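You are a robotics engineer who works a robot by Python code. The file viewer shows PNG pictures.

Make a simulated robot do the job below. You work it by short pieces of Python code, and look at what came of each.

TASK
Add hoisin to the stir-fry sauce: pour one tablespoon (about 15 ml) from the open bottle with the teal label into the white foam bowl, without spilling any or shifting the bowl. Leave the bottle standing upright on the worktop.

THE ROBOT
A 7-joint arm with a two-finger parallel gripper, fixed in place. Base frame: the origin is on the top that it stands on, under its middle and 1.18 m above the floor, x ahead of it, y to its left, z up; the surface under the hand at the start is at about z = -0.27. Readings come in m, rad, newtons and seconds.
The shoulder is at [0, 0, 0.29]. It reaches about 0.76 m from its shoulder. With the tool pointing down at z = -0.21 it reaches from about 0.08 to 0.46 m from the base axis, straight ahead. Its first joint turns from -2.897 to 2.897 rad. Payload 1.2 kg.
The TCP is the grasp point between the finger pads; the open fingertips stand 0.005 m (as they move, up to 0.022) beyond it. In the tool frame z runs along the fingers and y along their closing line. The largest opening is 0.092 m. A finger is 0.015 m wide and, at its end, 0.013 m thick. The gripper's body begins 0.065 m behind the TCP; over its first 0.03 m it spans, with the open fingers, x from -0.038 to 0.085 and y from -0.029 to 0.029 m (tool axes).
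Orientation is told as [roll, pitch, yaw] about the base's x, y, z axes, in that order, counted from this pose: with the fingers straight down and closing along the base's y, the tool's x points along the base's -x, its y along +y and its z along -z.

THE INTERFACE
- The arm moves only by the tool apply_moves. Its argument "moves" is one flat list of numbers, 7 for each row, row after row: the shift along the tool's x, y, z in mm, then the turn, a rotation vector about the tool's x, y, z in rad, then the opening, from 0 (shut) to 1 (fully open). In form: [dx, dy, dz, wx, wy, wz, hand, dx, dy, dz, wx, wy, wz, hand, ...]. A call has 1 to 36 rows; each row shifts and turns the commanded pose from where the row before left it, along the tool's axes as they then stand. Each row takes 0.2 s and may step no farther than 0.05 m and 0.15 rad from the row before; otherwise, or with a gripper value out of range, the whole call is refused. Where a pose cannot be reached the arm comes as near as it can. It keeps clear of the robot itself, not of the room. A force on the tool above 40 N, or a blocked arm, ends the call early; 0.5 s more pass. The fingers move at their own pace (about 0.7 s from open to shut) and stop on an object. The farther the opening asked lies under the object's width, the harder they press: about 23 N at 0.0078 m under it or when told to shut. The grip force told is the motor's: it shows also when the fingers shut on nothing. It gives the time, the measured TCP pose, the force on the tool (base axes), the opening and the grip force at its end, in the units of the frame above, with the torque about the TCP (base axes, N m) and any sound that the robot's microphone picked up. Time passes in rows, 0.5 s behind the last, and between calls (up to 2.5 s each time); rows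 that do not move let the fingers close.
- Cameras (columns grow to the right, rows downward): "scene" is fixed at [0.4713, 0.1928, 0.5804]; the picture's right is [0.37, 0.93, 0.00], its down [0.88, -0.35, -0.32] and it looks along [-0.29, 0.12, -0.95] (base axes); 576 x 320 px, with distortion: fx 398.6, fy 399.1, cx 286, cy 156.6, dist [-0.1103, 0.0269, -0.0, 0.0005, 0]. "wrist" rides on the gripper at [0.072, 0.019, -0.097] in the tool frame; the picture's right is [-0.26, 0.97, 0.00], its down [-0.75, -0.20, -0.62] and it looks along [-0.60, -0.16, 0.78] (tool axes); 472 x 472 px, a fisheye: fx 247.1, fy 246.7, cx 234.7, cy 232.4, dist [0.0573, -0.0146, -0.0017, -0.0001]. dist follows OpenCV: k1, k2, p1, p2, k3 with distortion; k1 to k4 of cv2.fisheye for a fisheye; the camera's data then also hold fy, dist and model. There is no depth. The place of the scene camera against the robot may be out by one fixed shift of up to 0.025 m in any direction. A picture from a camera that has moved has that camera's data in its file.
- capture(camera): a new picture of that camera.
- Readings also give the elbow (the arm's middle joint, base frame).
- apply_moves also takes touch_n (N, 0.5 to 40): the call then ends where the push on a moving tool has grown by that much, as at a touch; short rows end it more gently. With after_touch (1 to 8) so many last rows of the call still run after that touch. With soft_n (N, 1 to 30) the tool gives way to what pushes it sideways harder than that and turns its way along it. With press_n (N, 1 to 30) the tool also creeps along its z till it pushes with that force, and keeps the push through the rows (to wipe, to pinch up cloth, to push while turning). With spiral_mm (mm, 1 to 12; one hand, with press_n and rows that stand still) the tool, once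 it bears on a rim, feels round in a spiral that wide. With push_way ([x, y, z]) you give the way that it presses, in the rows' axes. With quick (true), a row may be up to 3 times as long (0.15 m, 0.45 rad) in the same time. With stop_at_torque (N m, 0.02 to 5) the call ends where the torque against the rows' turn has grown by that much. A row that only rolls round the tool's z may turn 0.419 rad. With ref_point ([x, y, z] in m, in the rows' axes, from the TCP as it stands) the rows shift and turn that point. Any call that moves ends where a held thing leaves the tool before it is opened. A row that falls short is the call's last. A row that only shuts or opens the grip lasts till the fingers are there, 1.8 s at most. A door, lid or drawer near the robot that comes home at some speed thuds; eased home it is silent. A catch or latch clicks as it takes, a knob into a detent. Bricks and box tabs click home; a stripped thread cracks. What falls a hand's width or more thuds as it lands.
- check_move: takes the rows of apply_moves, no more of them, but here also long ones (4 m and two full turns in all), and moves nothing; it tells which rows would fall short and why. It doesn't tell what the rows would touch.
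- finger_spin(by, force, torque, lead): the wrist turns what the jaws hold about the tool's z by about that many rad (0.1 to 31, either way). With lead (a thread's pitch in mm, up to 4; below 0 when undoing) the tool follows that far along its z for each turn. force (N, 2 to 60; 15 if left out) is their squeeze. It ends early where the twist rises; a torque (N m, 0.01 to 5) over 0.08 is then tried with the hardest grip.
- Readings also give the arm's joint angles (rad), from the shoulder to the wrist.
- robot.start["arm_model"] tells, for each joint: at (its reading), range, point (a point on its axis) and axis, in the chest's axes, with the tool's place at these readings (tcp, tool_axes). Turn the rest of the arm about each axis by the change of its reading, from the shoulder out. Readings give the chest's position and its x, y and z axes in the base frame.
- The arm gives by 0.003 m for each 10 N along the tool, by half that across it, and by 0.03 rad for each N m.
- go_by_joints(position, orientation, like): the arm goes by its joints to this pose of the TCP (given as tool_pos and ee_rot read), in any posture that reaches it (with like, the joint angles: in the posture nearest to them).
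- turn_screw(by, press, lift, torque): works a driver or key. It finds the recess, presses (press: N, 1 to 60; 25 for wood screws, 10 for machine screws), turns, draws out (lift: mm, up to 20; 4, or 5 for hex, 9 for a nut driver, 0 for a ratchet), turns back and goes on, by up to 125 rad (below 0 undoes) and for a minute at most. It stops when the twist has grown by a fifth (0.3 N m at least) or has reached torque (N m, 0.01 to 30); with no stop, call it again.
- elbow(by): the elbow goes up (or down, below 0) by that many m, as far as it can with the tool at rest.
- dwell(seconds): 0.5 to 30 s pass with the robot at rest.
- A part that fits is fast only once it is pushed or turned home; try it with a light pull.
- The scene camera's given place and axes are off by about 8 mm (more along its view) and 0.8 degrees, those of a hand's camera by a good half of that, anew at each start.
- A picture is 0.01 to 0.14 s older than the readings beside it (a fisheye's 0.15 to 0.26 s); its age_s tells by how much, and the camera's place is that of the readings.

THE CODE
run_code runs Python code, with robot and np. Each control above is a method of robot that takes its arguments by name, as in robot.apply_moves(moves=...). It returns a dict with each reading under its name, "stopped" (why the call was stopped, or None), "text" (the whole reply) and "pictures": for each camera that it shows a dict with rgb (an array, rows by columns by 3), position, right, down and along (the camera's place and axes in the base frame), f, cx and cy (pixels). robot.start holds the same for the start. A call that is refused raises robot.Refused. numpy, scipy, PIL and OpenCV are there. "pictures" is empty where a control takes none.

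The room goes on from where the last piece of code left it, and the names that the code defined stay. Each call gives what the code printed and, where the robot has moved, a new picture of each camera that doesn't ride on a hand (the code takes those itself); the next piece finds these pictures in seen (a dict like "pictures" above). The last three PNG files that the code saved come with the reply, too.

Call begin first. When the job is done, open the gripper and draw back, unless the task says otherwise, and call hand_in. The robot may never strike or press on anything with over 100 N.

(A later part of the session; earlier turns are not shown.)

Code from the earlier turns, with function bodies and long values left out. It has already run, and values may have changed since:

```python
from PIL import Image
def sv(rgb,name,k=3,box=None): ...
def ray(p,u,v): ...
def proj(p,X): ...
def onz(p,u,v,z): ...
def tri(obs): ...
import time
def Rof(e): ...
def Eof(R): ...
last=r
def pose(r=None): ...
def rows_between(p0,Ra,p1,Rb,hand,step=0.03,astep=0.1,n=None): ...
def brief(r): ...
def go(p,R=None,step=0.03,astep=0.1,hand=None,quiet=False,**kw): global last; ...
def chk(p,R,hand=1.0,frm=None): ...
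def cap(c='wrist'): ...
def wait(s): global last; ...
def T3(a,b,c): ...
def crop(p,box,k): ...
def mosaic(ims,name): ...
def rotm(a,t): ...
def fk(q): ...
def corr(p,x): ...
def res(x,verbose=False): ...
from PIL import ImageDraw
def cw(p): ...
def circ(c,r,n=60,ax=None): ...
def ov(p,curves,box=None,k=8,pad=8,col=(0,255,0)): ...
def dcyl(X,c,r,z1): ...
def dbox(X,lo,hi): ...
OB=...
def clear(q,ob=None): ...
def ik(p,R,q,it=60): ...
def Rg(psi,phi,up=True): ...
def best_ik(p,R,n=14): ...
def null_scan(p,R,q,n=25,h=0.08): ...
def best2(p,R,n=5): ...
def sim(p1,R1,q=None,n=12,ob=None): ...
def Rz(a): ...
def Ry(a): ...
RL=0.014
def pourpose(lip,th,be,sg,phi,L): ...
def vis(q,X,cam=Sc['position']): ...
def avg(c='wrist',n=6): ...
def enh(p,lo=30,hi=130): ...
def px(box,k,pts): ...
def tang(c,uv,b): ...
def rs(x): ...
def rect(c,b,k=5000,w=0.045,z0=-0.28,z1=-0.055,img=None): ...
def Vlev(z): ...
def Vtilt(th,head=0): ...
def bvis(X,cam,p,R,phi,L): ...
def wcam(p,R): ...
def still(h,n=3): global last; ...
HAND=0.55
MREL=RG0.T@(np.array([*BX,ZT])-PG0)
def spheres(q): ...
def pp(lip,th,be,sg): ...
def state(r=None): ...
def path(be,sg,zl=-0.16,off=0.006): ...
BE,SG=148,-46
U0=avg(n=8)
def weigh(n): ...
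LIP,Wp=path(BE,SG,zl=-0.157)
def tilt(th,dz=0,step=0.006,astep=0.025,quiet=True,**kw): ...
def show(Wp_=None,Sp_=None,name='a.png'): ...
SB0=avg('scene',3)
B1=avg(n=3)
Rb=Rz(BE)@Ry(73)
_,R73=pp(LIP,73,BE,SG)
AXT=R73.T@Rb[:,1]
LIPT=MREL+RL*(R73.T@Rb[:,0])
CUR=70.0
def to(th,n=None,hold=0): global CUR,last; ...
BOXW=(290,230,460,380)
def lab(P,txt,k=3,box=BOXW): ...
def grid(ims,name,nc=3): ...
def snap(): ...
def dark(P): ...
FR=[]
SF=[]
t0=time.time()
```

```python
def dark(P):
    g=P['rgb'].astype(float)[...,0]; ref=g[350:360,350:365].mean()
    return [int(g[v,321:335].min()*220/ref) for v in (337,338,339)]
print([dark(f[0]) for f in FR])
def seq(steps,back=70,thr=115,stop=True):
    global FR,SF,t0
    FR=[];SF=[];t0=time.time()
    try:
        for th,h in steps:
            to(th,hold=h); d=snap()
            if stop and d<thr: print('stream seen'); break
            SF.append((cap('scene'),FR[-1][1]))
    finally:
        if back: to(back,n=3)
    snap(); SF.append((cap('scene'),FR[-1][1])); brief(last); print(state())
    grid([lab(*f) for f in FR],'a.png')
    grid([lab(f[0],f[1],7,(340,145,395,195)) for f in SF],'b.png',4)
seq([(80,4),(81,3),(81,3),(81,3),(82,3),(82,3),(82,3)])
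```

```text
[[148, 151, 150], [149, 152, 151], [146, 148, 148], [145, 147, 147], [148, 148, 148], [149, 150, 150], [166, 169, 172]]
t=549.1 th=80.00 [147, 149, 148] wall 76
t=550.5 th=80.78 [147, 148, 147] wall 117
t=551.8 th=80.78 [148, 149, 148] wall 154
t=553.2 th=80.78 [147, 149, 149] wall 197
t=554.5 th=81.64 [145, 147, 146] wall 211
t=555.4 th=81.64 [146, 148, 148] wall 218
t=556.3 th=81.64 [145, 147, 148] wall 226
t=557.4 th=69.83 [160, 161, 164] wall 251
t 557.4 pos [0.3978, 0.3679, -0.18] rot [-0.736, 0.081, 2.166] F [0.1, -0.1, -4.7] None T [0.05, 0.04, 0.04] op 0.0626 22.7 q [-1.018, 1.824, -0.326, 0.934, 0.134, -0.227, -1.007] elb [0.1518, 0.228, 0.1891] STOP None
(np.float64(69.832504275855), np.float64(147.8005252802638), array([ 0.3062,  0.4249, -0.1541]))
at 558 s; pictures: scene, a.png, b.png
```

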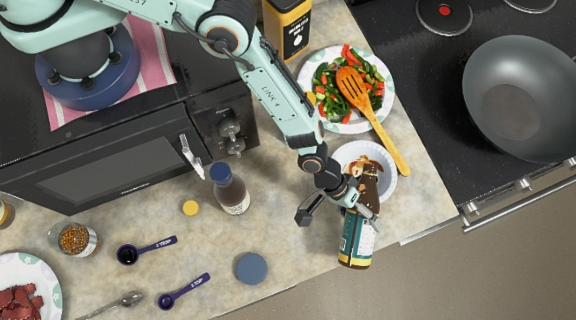

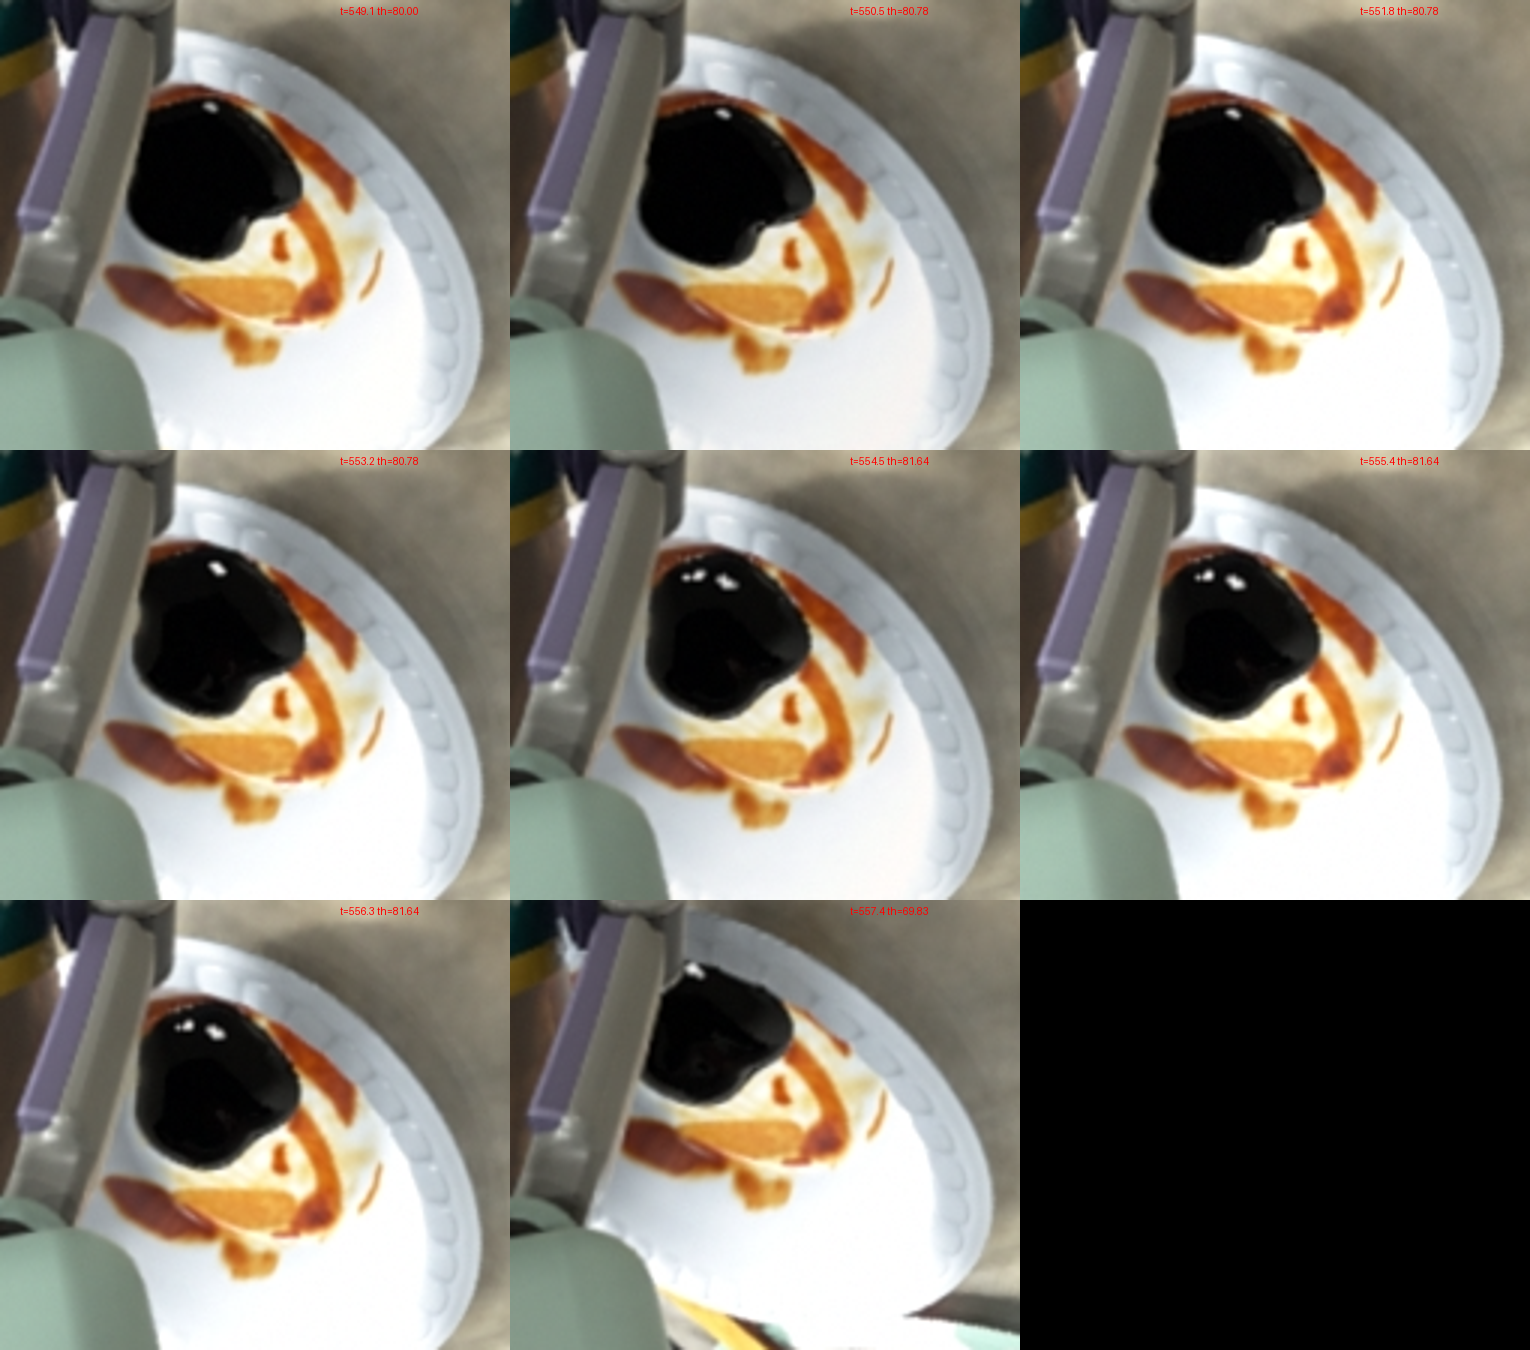

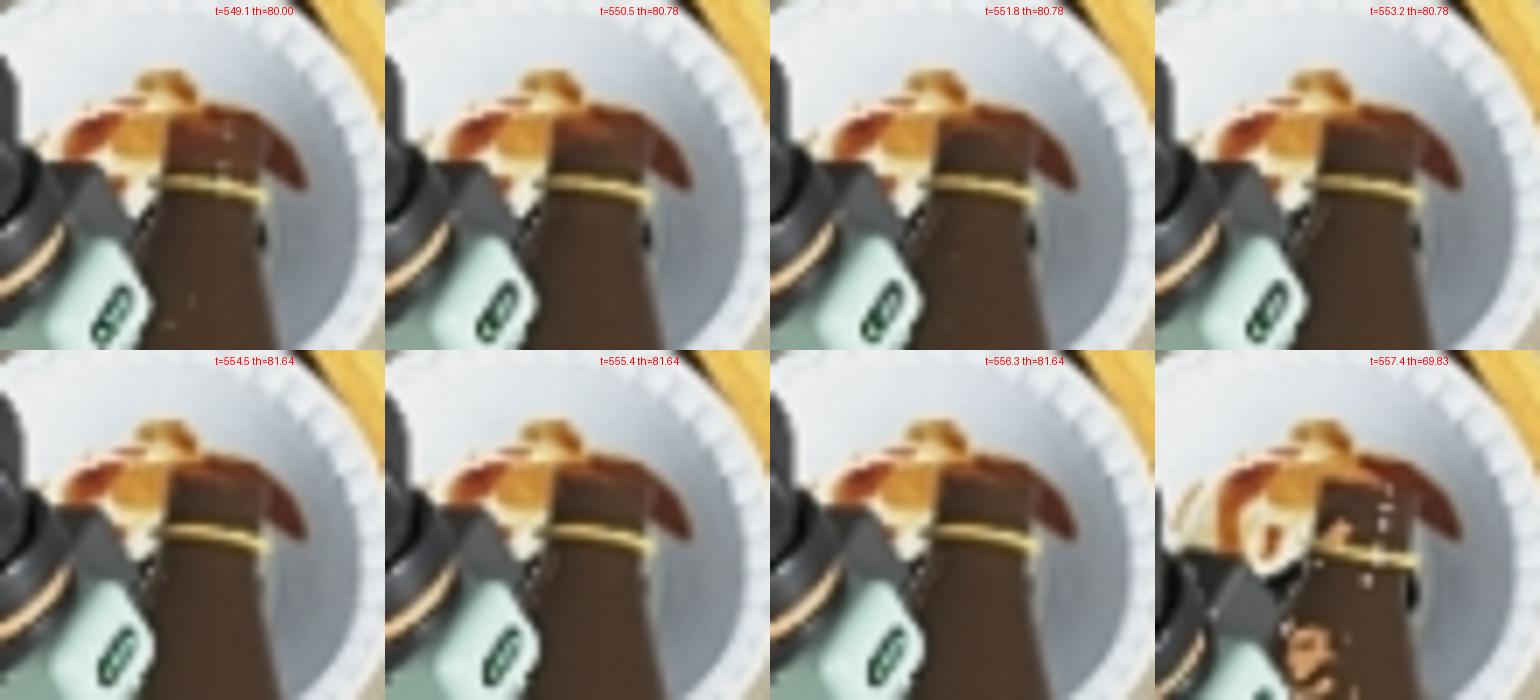

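```python
t0=time.time()
FR1=list(FR)
def gam(P,g=0.45):
    q=dict(P); q['rgb']=(255*(P.get('f32',P['rgb'].astype(np.float32))/255)**g).astype(np.uint8); return q
grid([lab(gam(f[0]),f[1],6,(325,250,405,330)) for f in FR1[1:7]],'a.png')
wait(8); print(last['time_s'],last['mean force'],time.time()-t0)
B2=avg(n=3); SB2=avg('scene',2)
mosaic([crop(gam(B1),(310,230,420,330),7),crop(gam(B2),(310,230,420,330),7)],'b.png')
mosaic([crop(SB0,(320,135,410,275),7),crop(SB2,(320,135,410,275),7)],'c.png'); print(time.time()-t0)
```

```text
568.5 [-0.03, 0.05, -4.86] 149.55926942825317
180.2630672454834
at 570 s; pictures: scene, a.png, b.png, c.png
```

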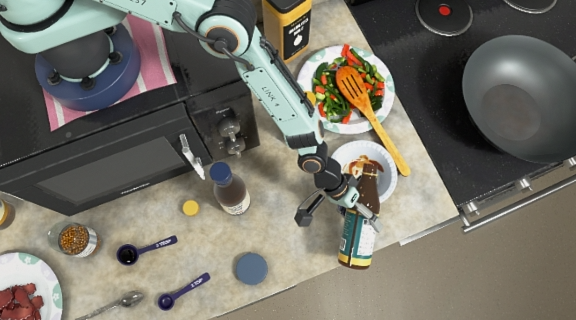

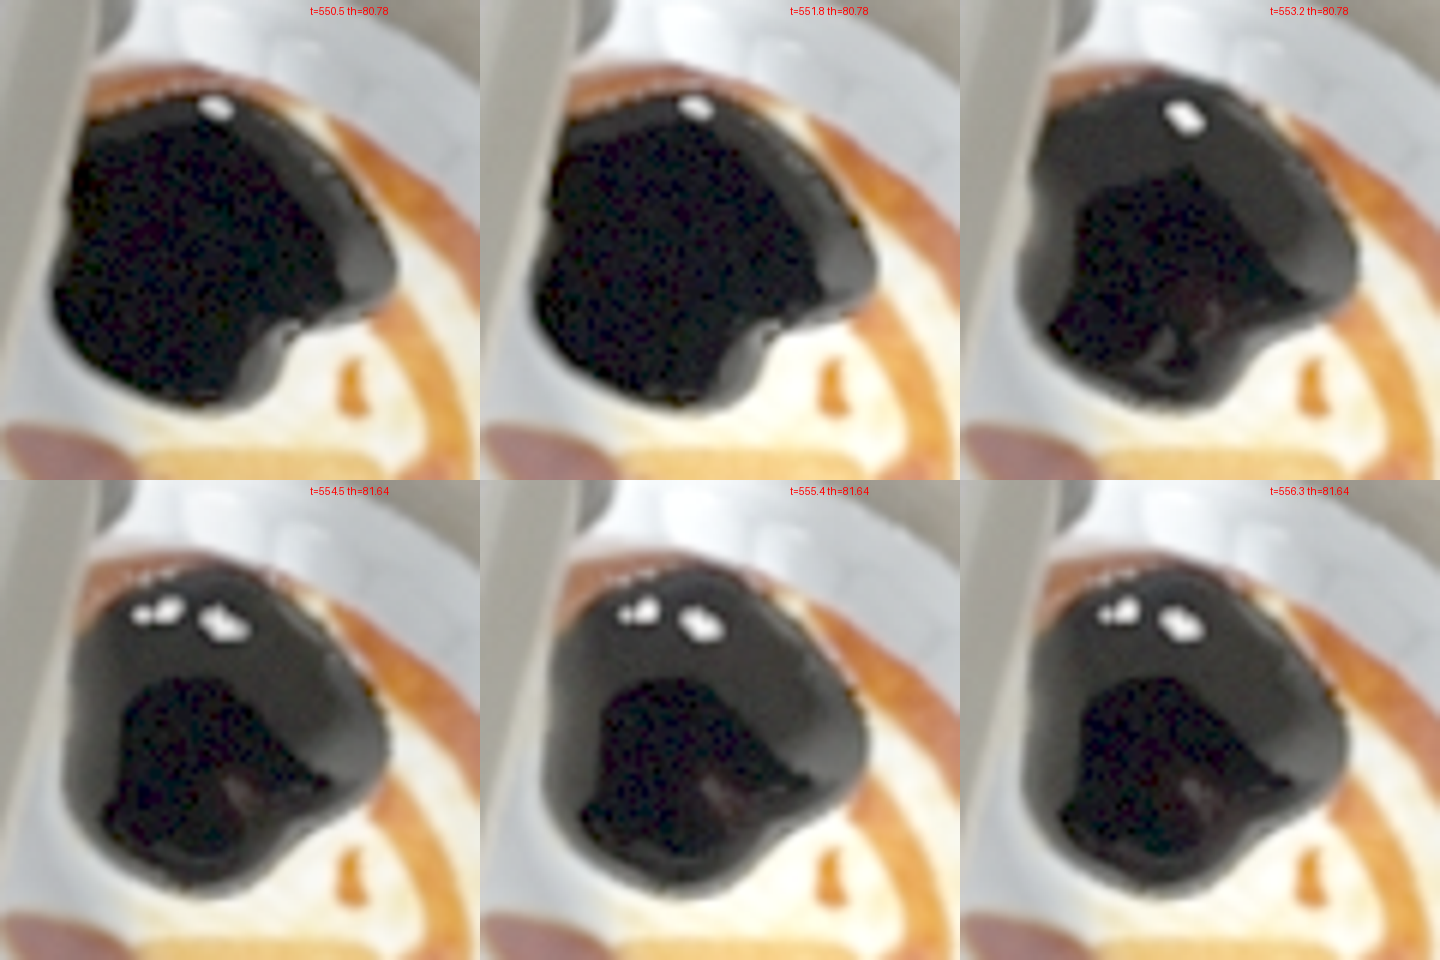

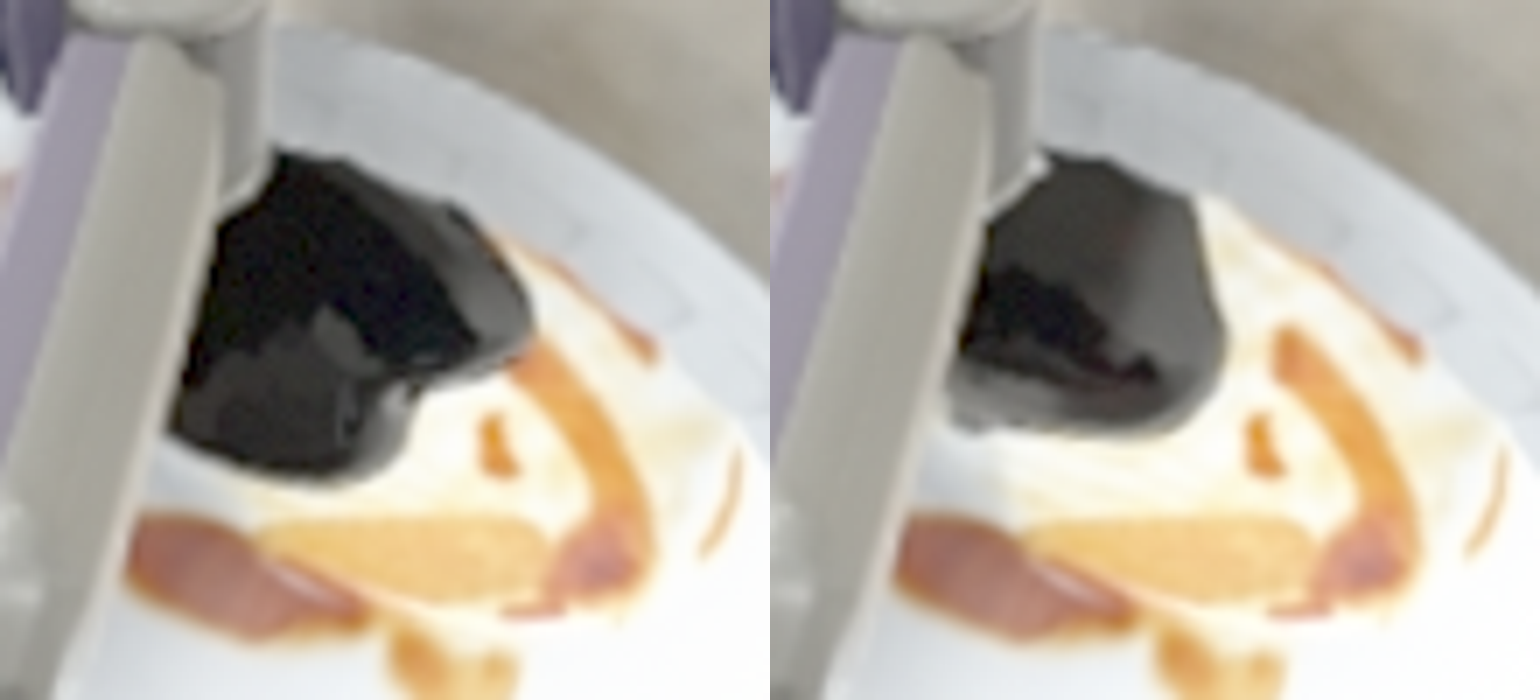

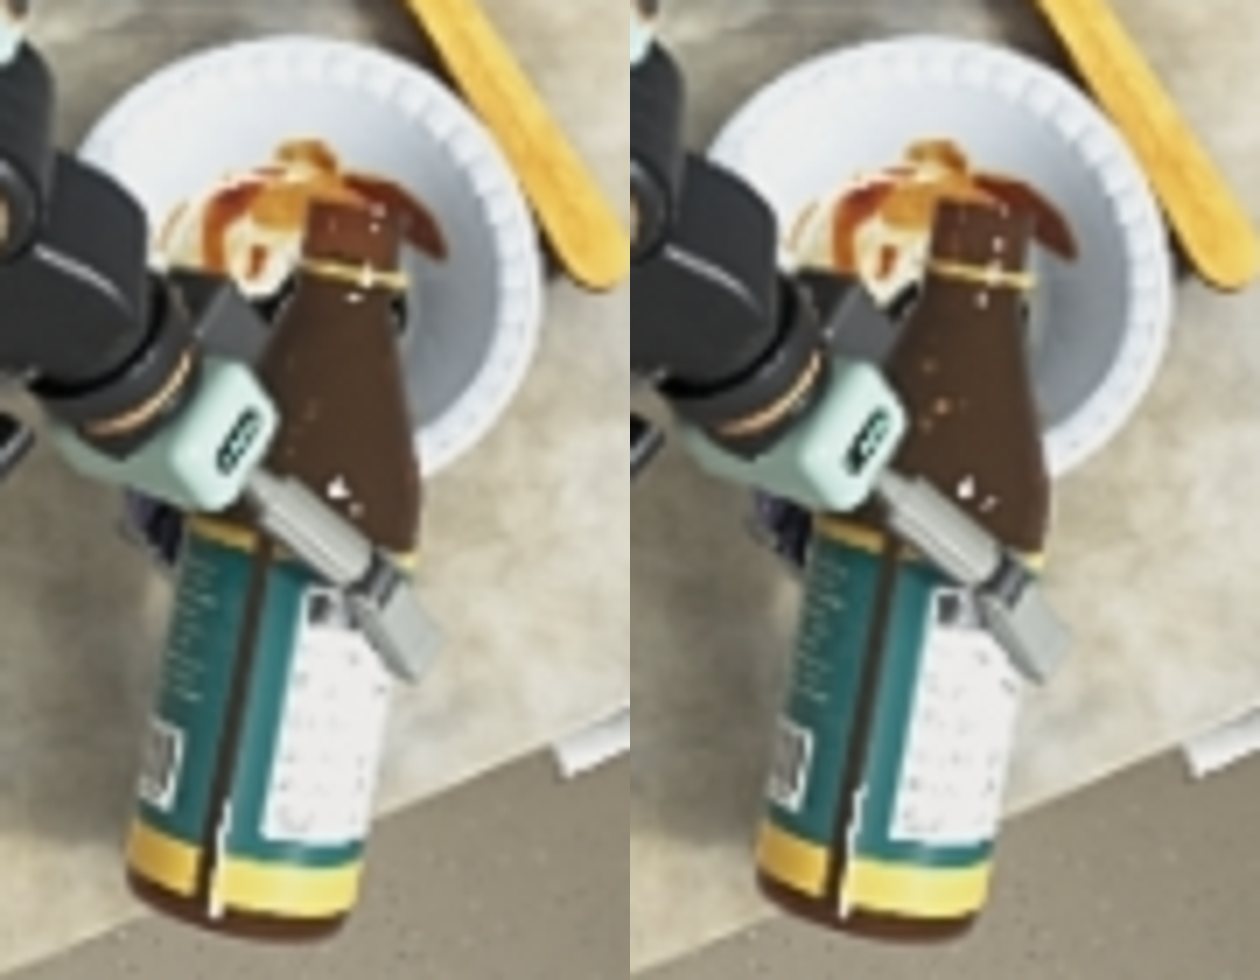

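```python
def area(P):
    g=P['rgb'].astype(float); ref=g[350:360,350:365,0].mean(); m=(g[245:335,325:415].max(2)*220/ref<75); return int(m.sum())
print([area(f[0]) for f in FR1],area(B2))
def snap():
    P=cap(); d=dark(P); th=state()[0]; FR.append((P,'t=%.1f th=%.2f'%(last['time_s'],th))); print(FR[-1][1],d,area(P),'wall %.0f'%(time.time()-t0)); return min(d)
def seq(steps,back=70,thr=115,nstop=1,amax=9999):
    global FR,SF,t0
    FR=[];SF=[];t0=time.time(); ns=0
    try:
        for th,h in steps:
            to(th,hold=h); d=snap(); ns+=d<thr
            if ns>=nstop or area(FR[-1][0])>amax: print('stop: flow seen'); break
            if len(FR)%2==0: SF.append((cap('scene'),FR[-1][1]))
    finally:
        if back: to(back,n=3)
    snap(); SF.append((cap('scene'),FR[-1][1])); brief(last); print(state())
    grid([lab(gam(f[0],0.7),f[1],3,(300,235,430,355)) for f in FR],'a.png',4)
    grid([lab(f[0],f[1],7,(340,145,395,195)) for f in SF],'b.png',4)
seq([(83,1)]+[(83,1)]*7,nstop=2,amax=3200)
```

```text
[2365, 2356, 2348, 2425, 2244, 2266, 2263, 1732] 1365
t=574.4 th=83.08 [110, 129, 146] 1867 wall 65
t=575.2 th=83.08 [114, 135, 146] 1874 wall 87
stop: flow seen
t=576.8 th=69.90 [163, 165, 169] 1621 wall 183
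t 576.8 pos [0.3972, 0.3674, -0.179] rot [-0.741, 0.08, 2.167] F [1.2, -0.1, -5.7] None T [0.06, 0.04, 0.01] op 0.0626 22.3 q [-1.019, 1.82, -0.328, 0.935, 0.136, -0.229, -1.004] elb [0.1506, 0.231, 0.1945] STOP None
(np.float64(69.89512309121754), np.float64(147.98514882388264), array([ 0.3054,  0.4241, -0.1532]))
at 577 s; pictures: scene, a.png, b.png
```

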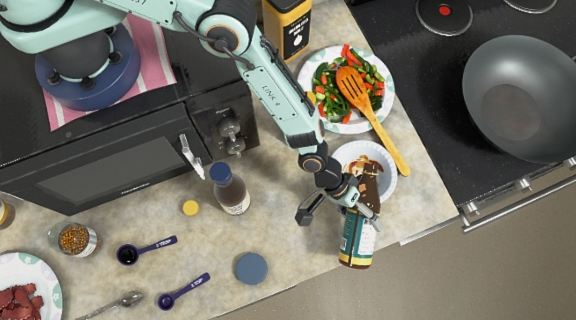

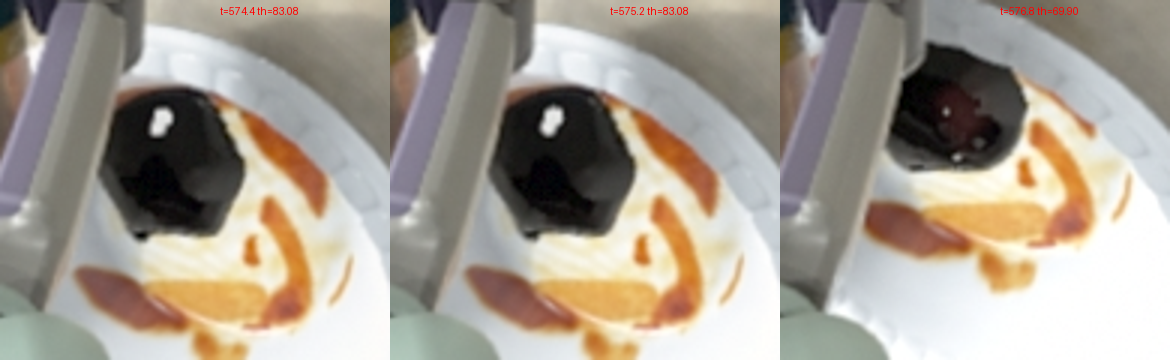

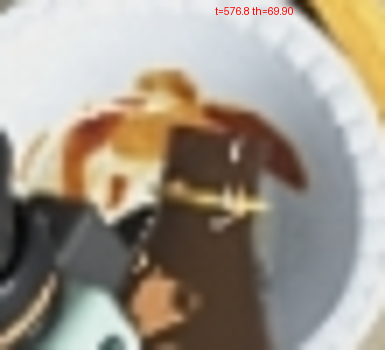

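```python
t0=time.time()
B3=avg(n=2)
p,R=pp(LIP+[0,0,0.085],50,BE,SG); print(sim(p,R))
go(p,R,step=0.012,astep=0.05); print(time.time()-t0)
wait(2); print(time.time()-t0, state())
wait(3); print(time.time()-t0,last['time_s'],last['mean force'])
B4=avg(n=3); print(time.time()-t0)
mosaic([crop(gam(B3,.6),(310,230,420,330),7),crop(gam(B4,.6),(310,130,420,230),7)],'b.png'); sv(B4['rgb'],'w.png',2)
```

```text
(True, (0.024, 'bowl', 25), array([-0.9 ,  1.59, -0.32,  1.17, -0.27, -0.28, -1.05]))
t 582.3 pos [0.3854, 0.376, -0.1335] rot [-0.599, -0.239, 2.153] F [0.0, -0.7, -4.5] None T [0.03, 0.06, -0.02] op 0.0626 21.8 q [-0.901, 1.597, -0.321, 1.168, -0.272, -0.281, -1.049] elb [0.186, 0.2245, 0.257] STOP None
156.5242302417755
184.05397653579712 (np.float64(49.96559842151966), np.float64(147.95551091323935), array([ 0.3066,  0.4247, -0.0726]))
239.82574272155762 587.5 [-0.01, 0.14, -4.91]
264.6327133178711
at 588 s; pictures: scene, b.png, w.png
```

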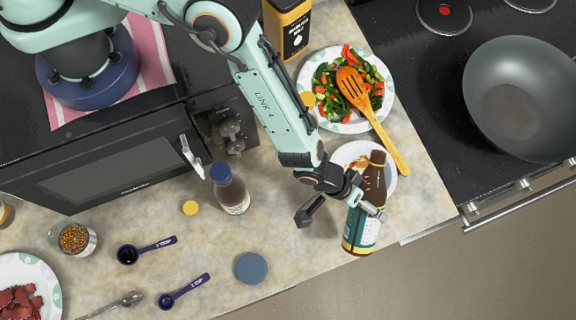

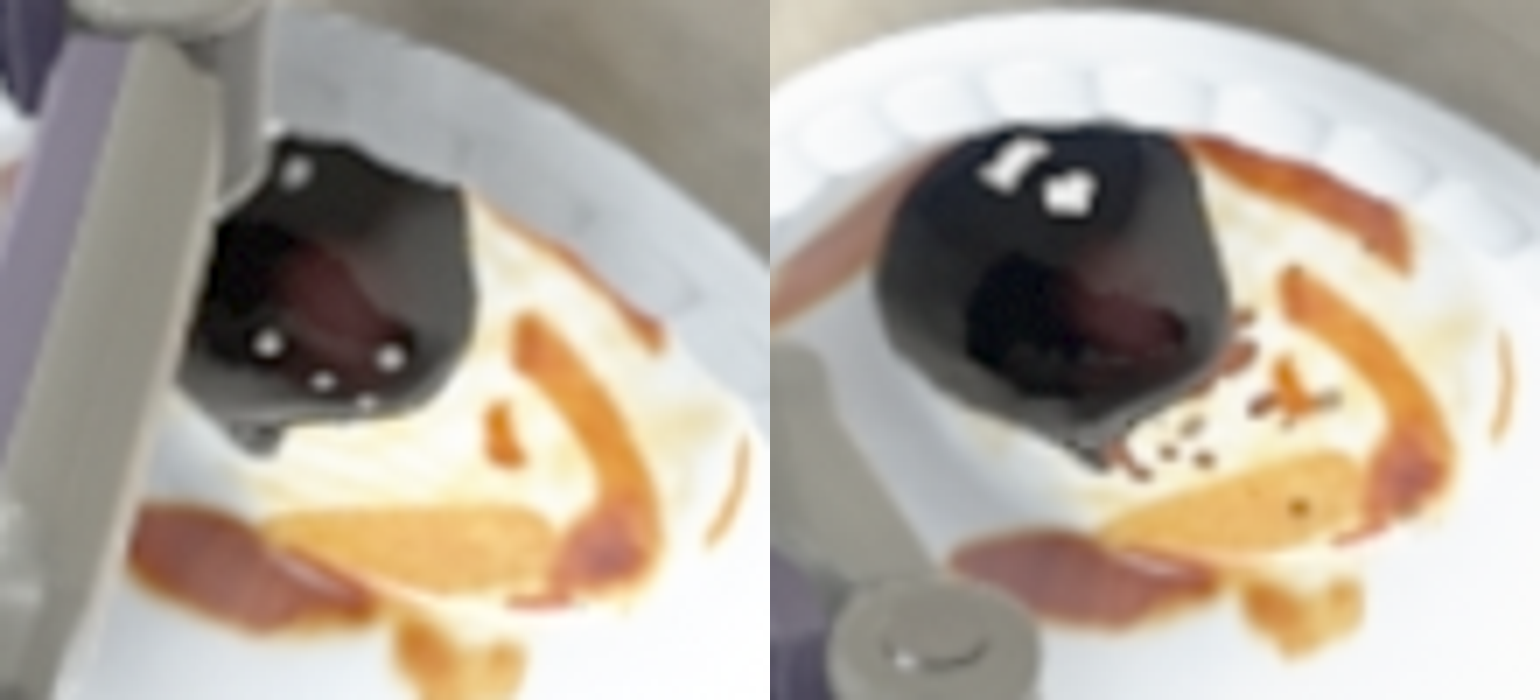

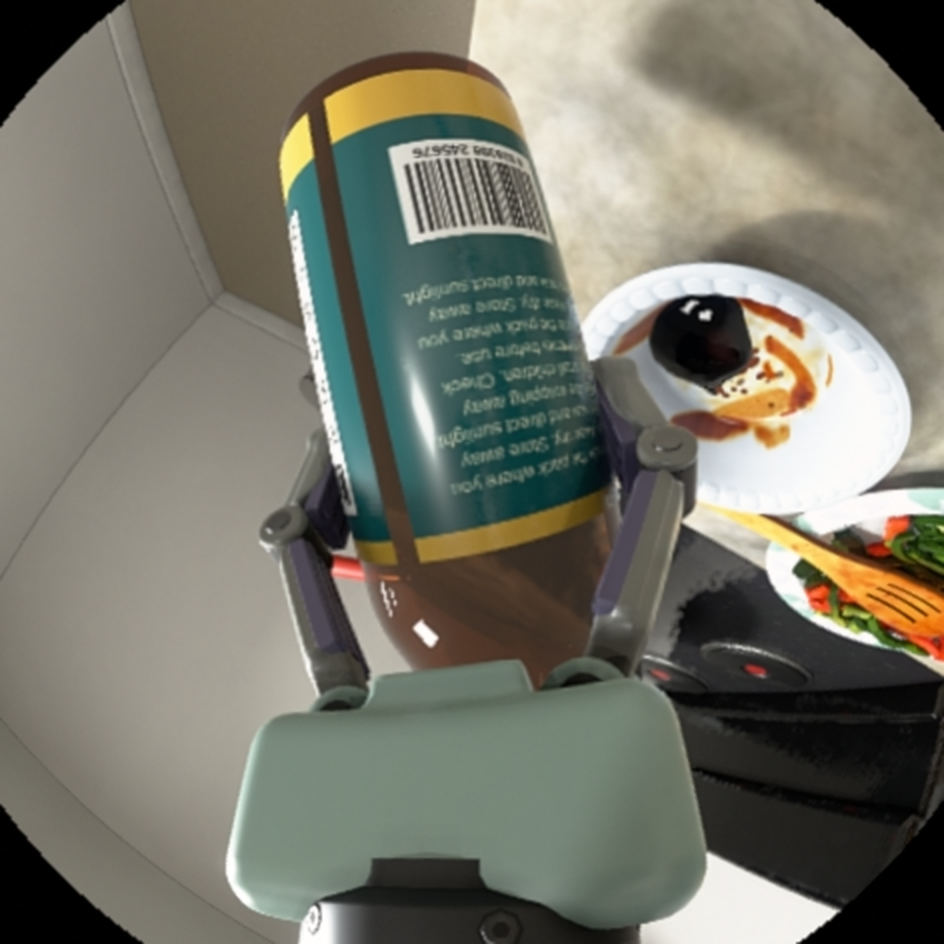

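```python
t0=time.time(); WL=[]
def wgh(s):
    t=time.time(); wait(s); WL.append((s,last['mean force'][2])); print(last['time_s'],s,last['mean force'],'wall %.0f'%(time.time()-t)); return time.time()-t
def wmean(L=None):
    L=np.array(L or WL); T=L[:,0].sum(); m=(L[:,0]*L[:,1]).sum()/T
    print('T=%.0f mean %.3f +- %.3f -> poured %.1f g'%(T,m,0.142/np.sqrt(T),(m+4.929)/9.81*1000)); return m
def weigh2(budget=400,Tmax=240):
    t0=time.time(); s=5; T=0
    while time.time()-t0<budget and T<Tmax:
        w_=wgh(s); T+=s; s=float(np.clip(round(120/(w_/s)),5,30))
    return wmean()
weigh2(330)
```

```text
595.8 5 [0.11, 0.03, -4.95] wall 133
601.0 5.0 [-0.02, 0.08, -5.08] wall 90
608.1 7.0 [-0.04, -0.05, -4.82] wall 115
T=17 mean -4.935 +- 0.034 -> poured -0.6 g
at 608 s; pictures: scene
```

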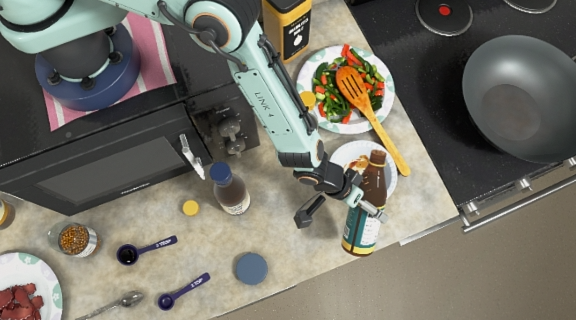

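```python
t0=time.time()
tilt(62,0.035,step=0.012,astep=0.05); tilt(70,0.004,step=0.008,astep=0.04); wait(0.6); CUR=70.0; print(state(),time.time()-t0)
seq([(83,1)]+[(83,2)]*5,nstop=99,amax=2650)
```

```text
(np.float64(69.86580249524539), np.float64(147.9600250306317), array([ 0.3057,  0.4244, -0.1533])) 139.05698013305664
t=616.7 th=82.94 [147, 147, 147] 2108 wall 50
t=617.7 th=82.94 [147, 148, 147] 2112 wall 62
t=618.8 th=82.94 [146, 147, 148] 2102 wall 90
t=619.8 th=82.94 [148, 148, 149] 2449 wall 117
t=620.9 th=82.94 [147, 146, 147] 2571 wall 143
t=621.9 th=82.94 [146, 148, 148] 2683 wall 179
stop: flow seen
t=623.4 th=70.17 [163, 164, 166] 2024 wall 257
t 623.4 pos [0.3978, 0.3665, -0.1785] rot [-0.744, 0.084, 2.162] F [0.1, -0.8, -4.7] None T [0.04, 0.06, -0.01] op 0.0626 21.5 q [-1.021, 1.817, -0.326, 0.944, 0.141, -0.23, -1.004] elb [0.1531, 0.2292, 0.191] STOP None
(np.float64(70.17399669262744), np.float64(147.73601479244667), array([ 0.3061,  0.4237, -0.1533]))
at 624 s; pictures: scene, a.png, b.png
```

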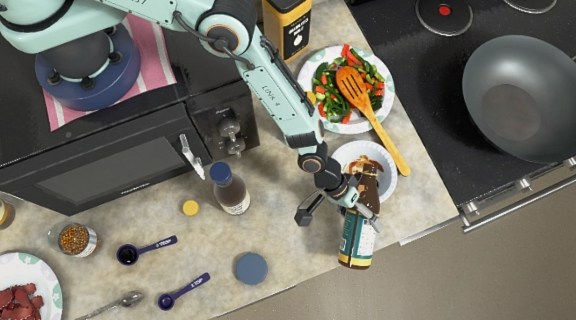

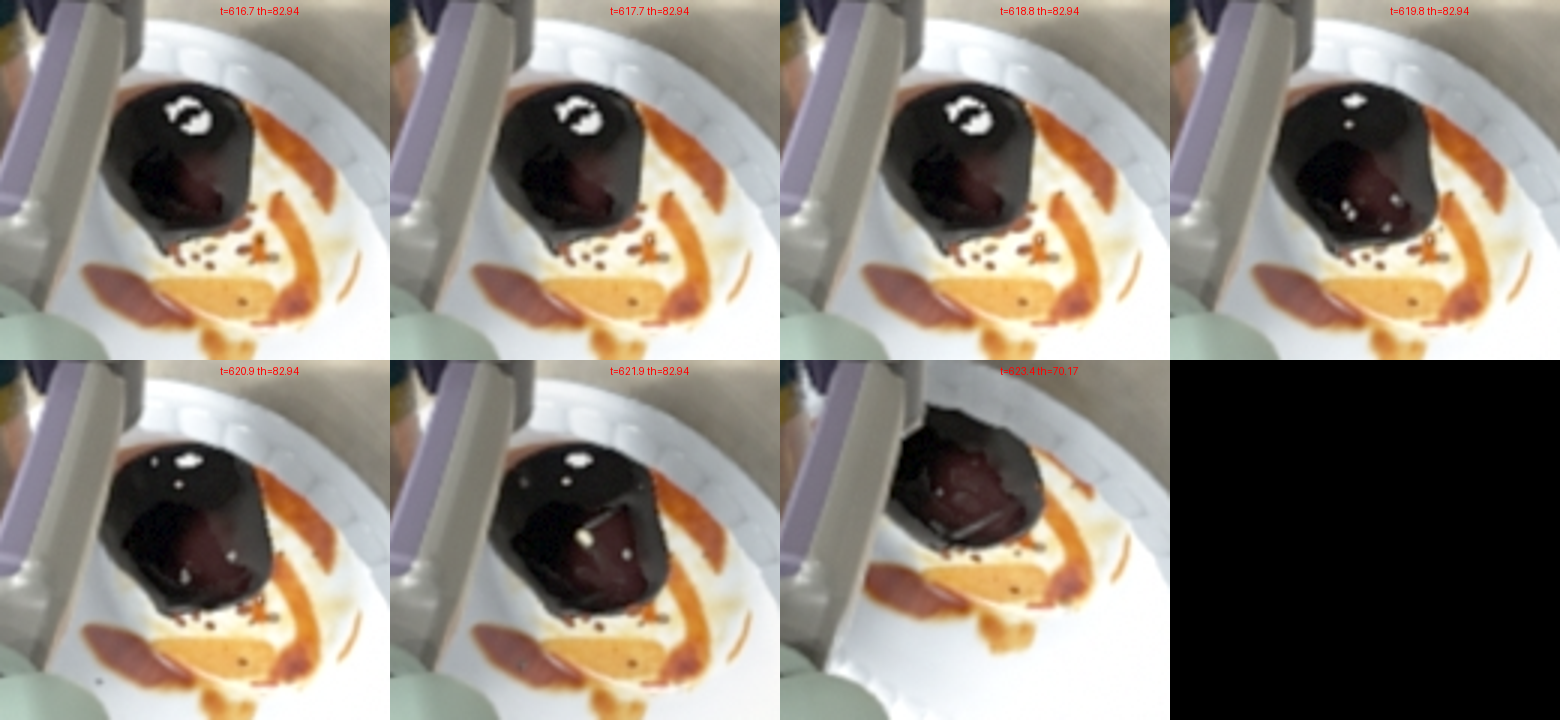

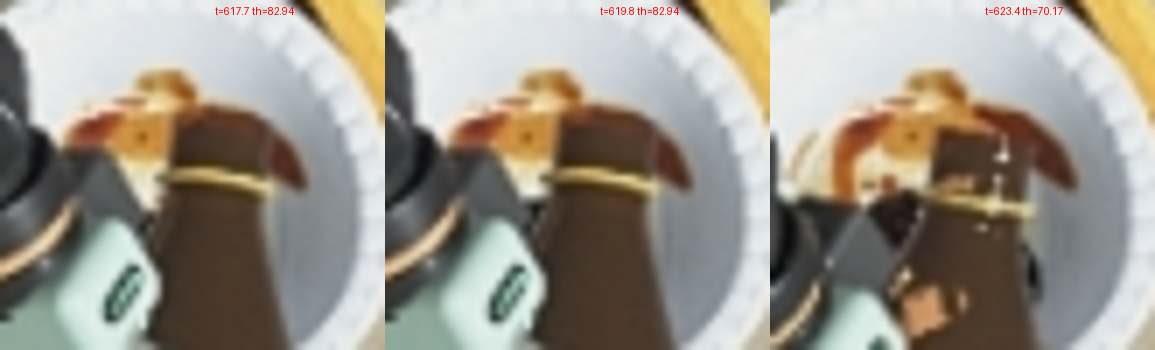

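```python
t0=time.time()
UP=[(60,0.045),(48,0.092),(30,0.143),(14,0.158),(0,0.16)]
q=None
for th,dz in UP:
    ok,c,q=sim(*pp(LIP+[0,0,dz],th,BE,SG),q); print(th,ok,c,q)
wait(1.5)
for th,dz in UP[:2]: tilt(th,dz,step=0.012,astep=0.05)
wait(1.0); print(state(),time.time()-t0)
B5=avg(n=2); mosaic([crop(gam(B4,.6),(300,120,460,260),5),crop(gam(B5,.6),(300,120,460,260),5)],'b.png')
```

```text
60 True (0.025, 'bowl', 25) [-0.96  1.69 -0.33  1.09 -0.07 -0.29 -1.03]
48 True (0.037, 'table', 27) [-0.89  1.58 -0.32  1.18 -0.31 -0.28 -1.05]
30 True (0.033, 'bowl', 27) [-0.76  1.54 -0.27  1.17 -0.61 -0.2  -1.05]
14 True (0.015, 'bowl', 27) [-0.65  1.63 -0.19  1.01 -0.81 -0.1  -0.98]
0 True (0.008, 'bowl', 27) [-0.57  1.79 -0.08  0.78 -0.95  0.01 -0.87]
(np.float64(48.20084520412774), np.float64(148.00293115046205), array([ 0.3077,  0.4234, -0.0637])) 194.9609158039093
at 633 s; pictures: scene, b.png
```

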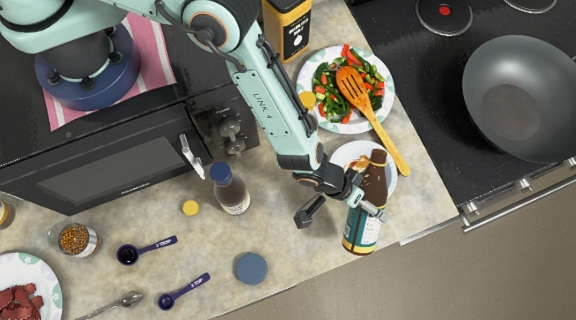

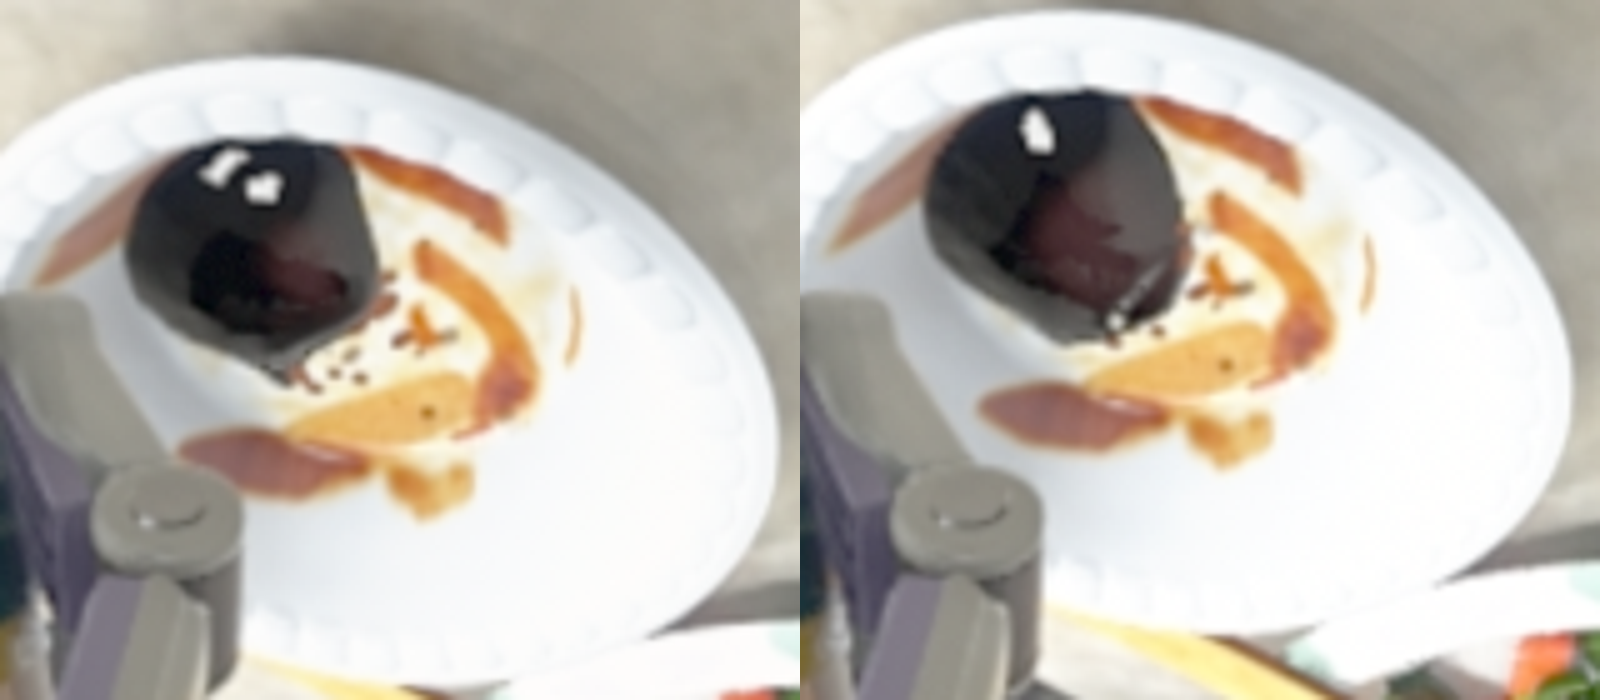

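```python
t0=time.time()
for th,dz in [(30,0.148),(14,0.168),(0,0.17)]: tilt(th,dz,step=0.012,astep=0.05); print(time.time()-t0)
wait(3); print(state(),time.time()-t0); brief(last)
U1=avg(n=3); U1['pose']=pose()
mosaic([crop(enh(U0,20,140),(165,240,325,345),5),crop(enh(U1,20,140),(165,240,325,345),5)],'b.png'); sv(U1['rgb'],'w.png',2); print(time.time()-t0)
```

```text
26.996758460998535
50.049999475479126
61.09517693519592
(np.float64(0.17033244442142773), np.float64(172.2116193246598), array([0.304 , 0.4203, 0.0127])) 105.78274512290955
t 641.2 pos [0.3176, 0.4194, -0.0975] rot [-0.001, -0.976, 1.78] F [0.7, 0.2, -4.6] [-0.01, 0.11, -4.77] T [0.02, -0.01, 0.04] op 0.0626 21.7 q [-0.572, 1.742, -0.073, 0.846, -0.941, 0.007, -0.89] elb [0.2378, 0.149, 0.2145] STOP None
123.40124344825745
at 642 s; pictures: scene, b.png, w.png
```

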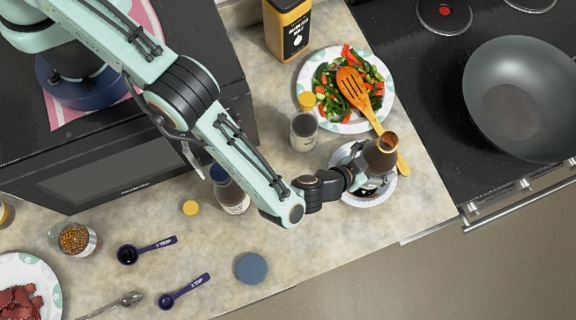

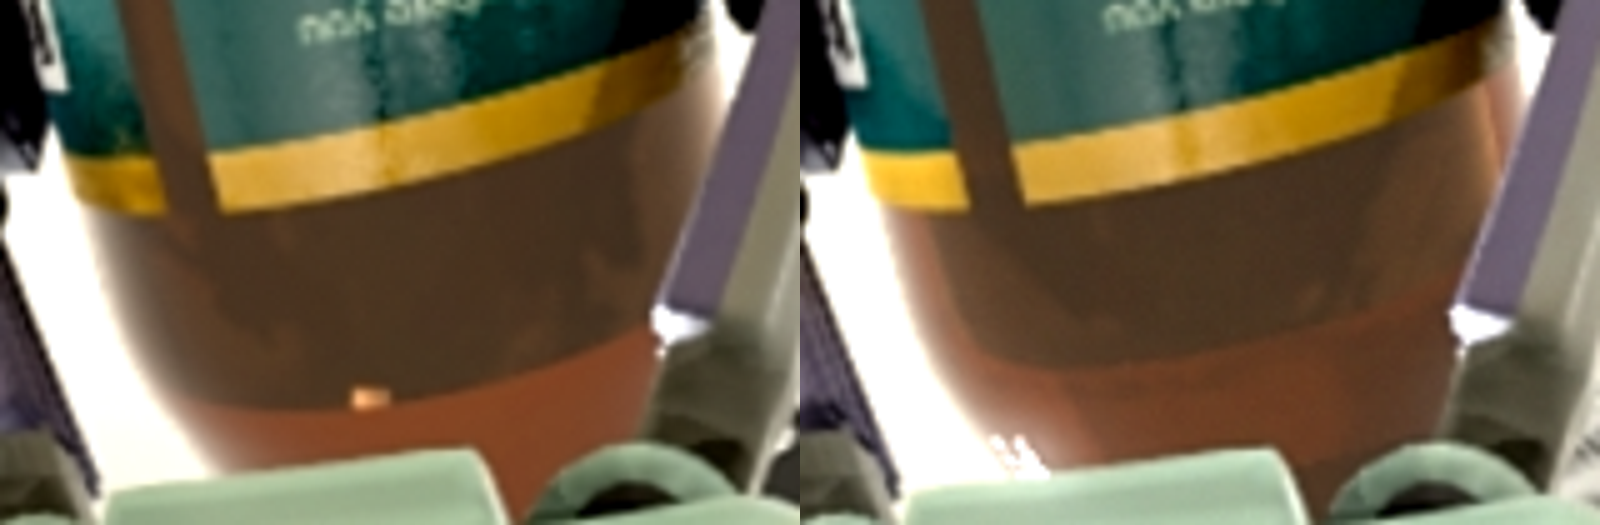

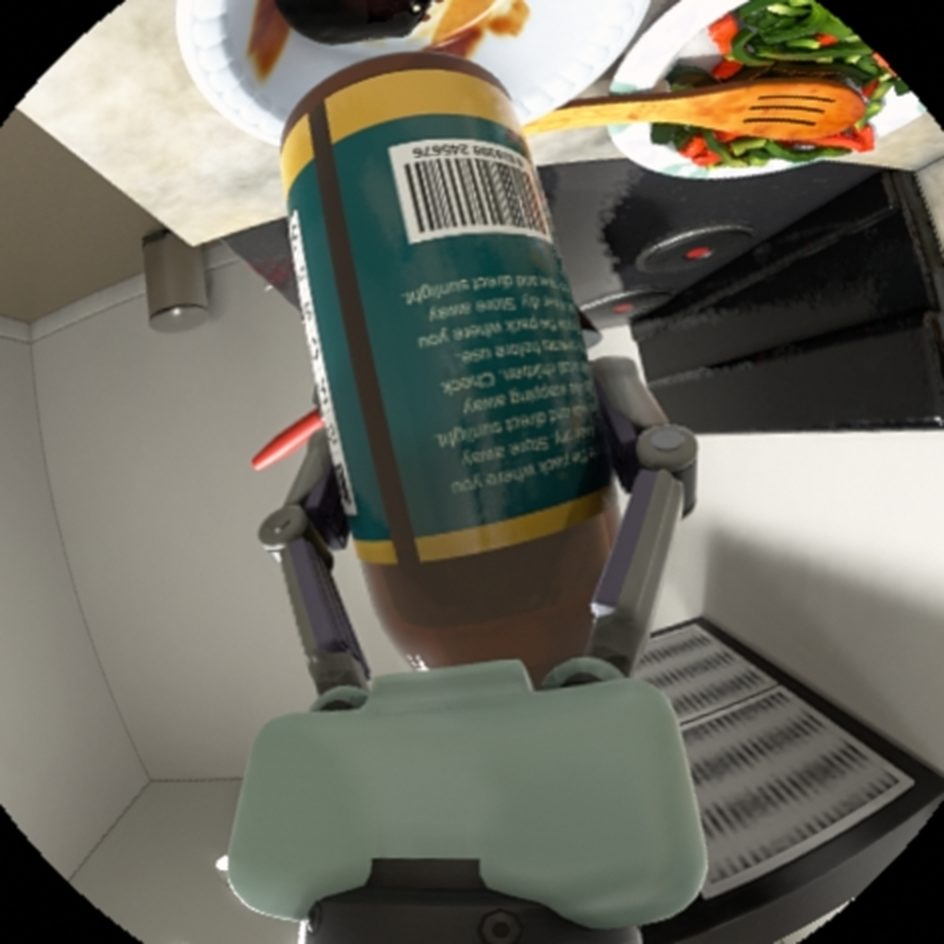

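```python
WL=[]; weigh2(400)
U2=avg(n=3)
mosaic([crop(enh(U1,20,140),(165,240,325,345),5),crop(enh(U2,20,140),(165,240,325,345),5)],'b.png')
```

```text
649.6 5 [-0.08, 0.03, -4.84] wall 87
656.6 7.0 [0.13, 0.0, -4.82] wall 19
686.6 30.0 [0.03, -0.01, -4.83] wall 78
716.6 30.0 [-0.02, 0.0, -4.84] wall 78
746.6 30.0 [0.04, -0.04, -4.84] wall 76
776.6 30.0 [-0.02, 0.05, -4.86] wall 76
T=132 mean -4.841 +- 0.012 -> poured 8.9 g
at 777 s; pictures: scene, b.png
```

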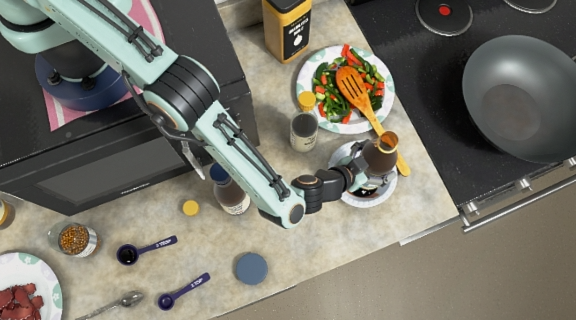

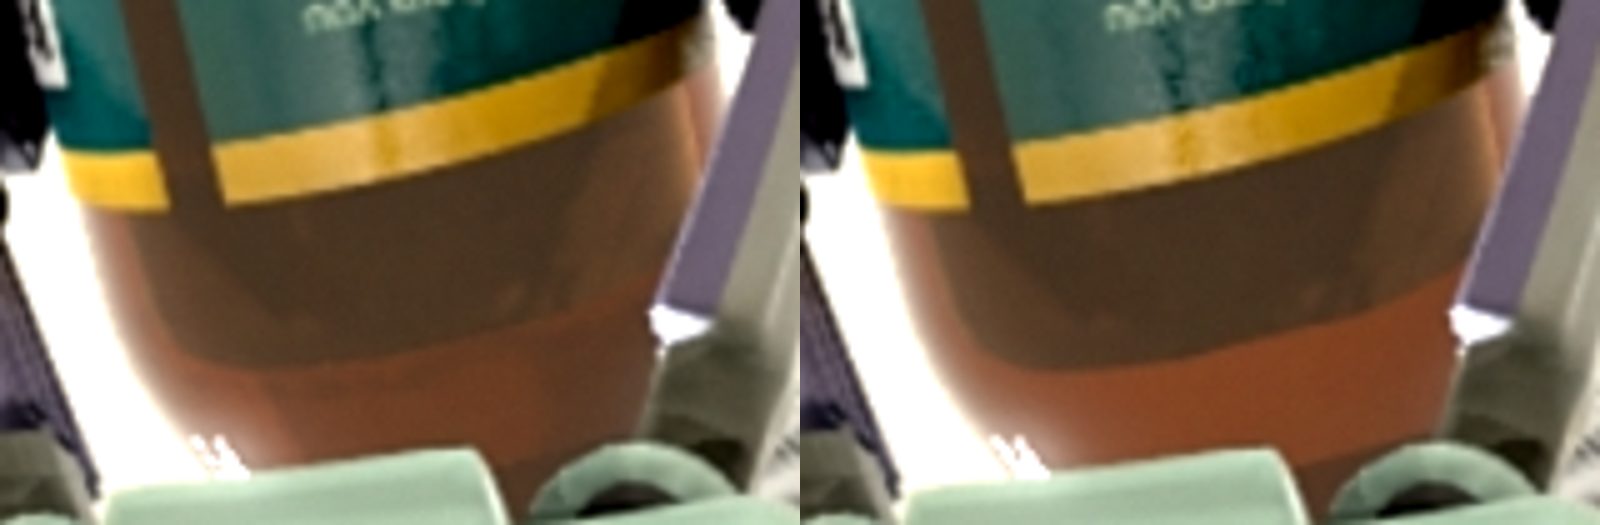

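```python
FR3=list(FR)
weigh2(280,120); WL1=list(WL)
t0=time.time()
for th,dz in [(14,0.168),(30,0.148),(48,0.092),(60,0.045)]: tilt(th,dz,step=0.012,astep=0.05)
tilt(70,0.004,step=0.008,astep=0.04); wait(0.6); CUR=70.0; print(state(),time.time()-t0,clear(last['joint angles']))
show(cap(),cap('scene'))
```

```text
781.6 5 [0.04, 0.01, -4.71] wall 12
811.6 30.0 [0.01, 0.0, -4.85] wall 71
841.6 30.0 [-0.02, 0.01, -4.84] wall 73
871.6 30.0 [0.03, 0.02, -4.81] wall 76
901.6 30.0 [0.01, -0.01, -4.81] wall 70
T=257 mean -4.832 +- 0.009 -> poured 9.9 g
(np.float64(69.63310034356309), np.float64(147.74136590017898), array([ 0.3049,  0.4248, -0.1529])) 88.501296043396 (0.023, 'bowl', 25)
at 911 s; pictures: scene, a.png
```

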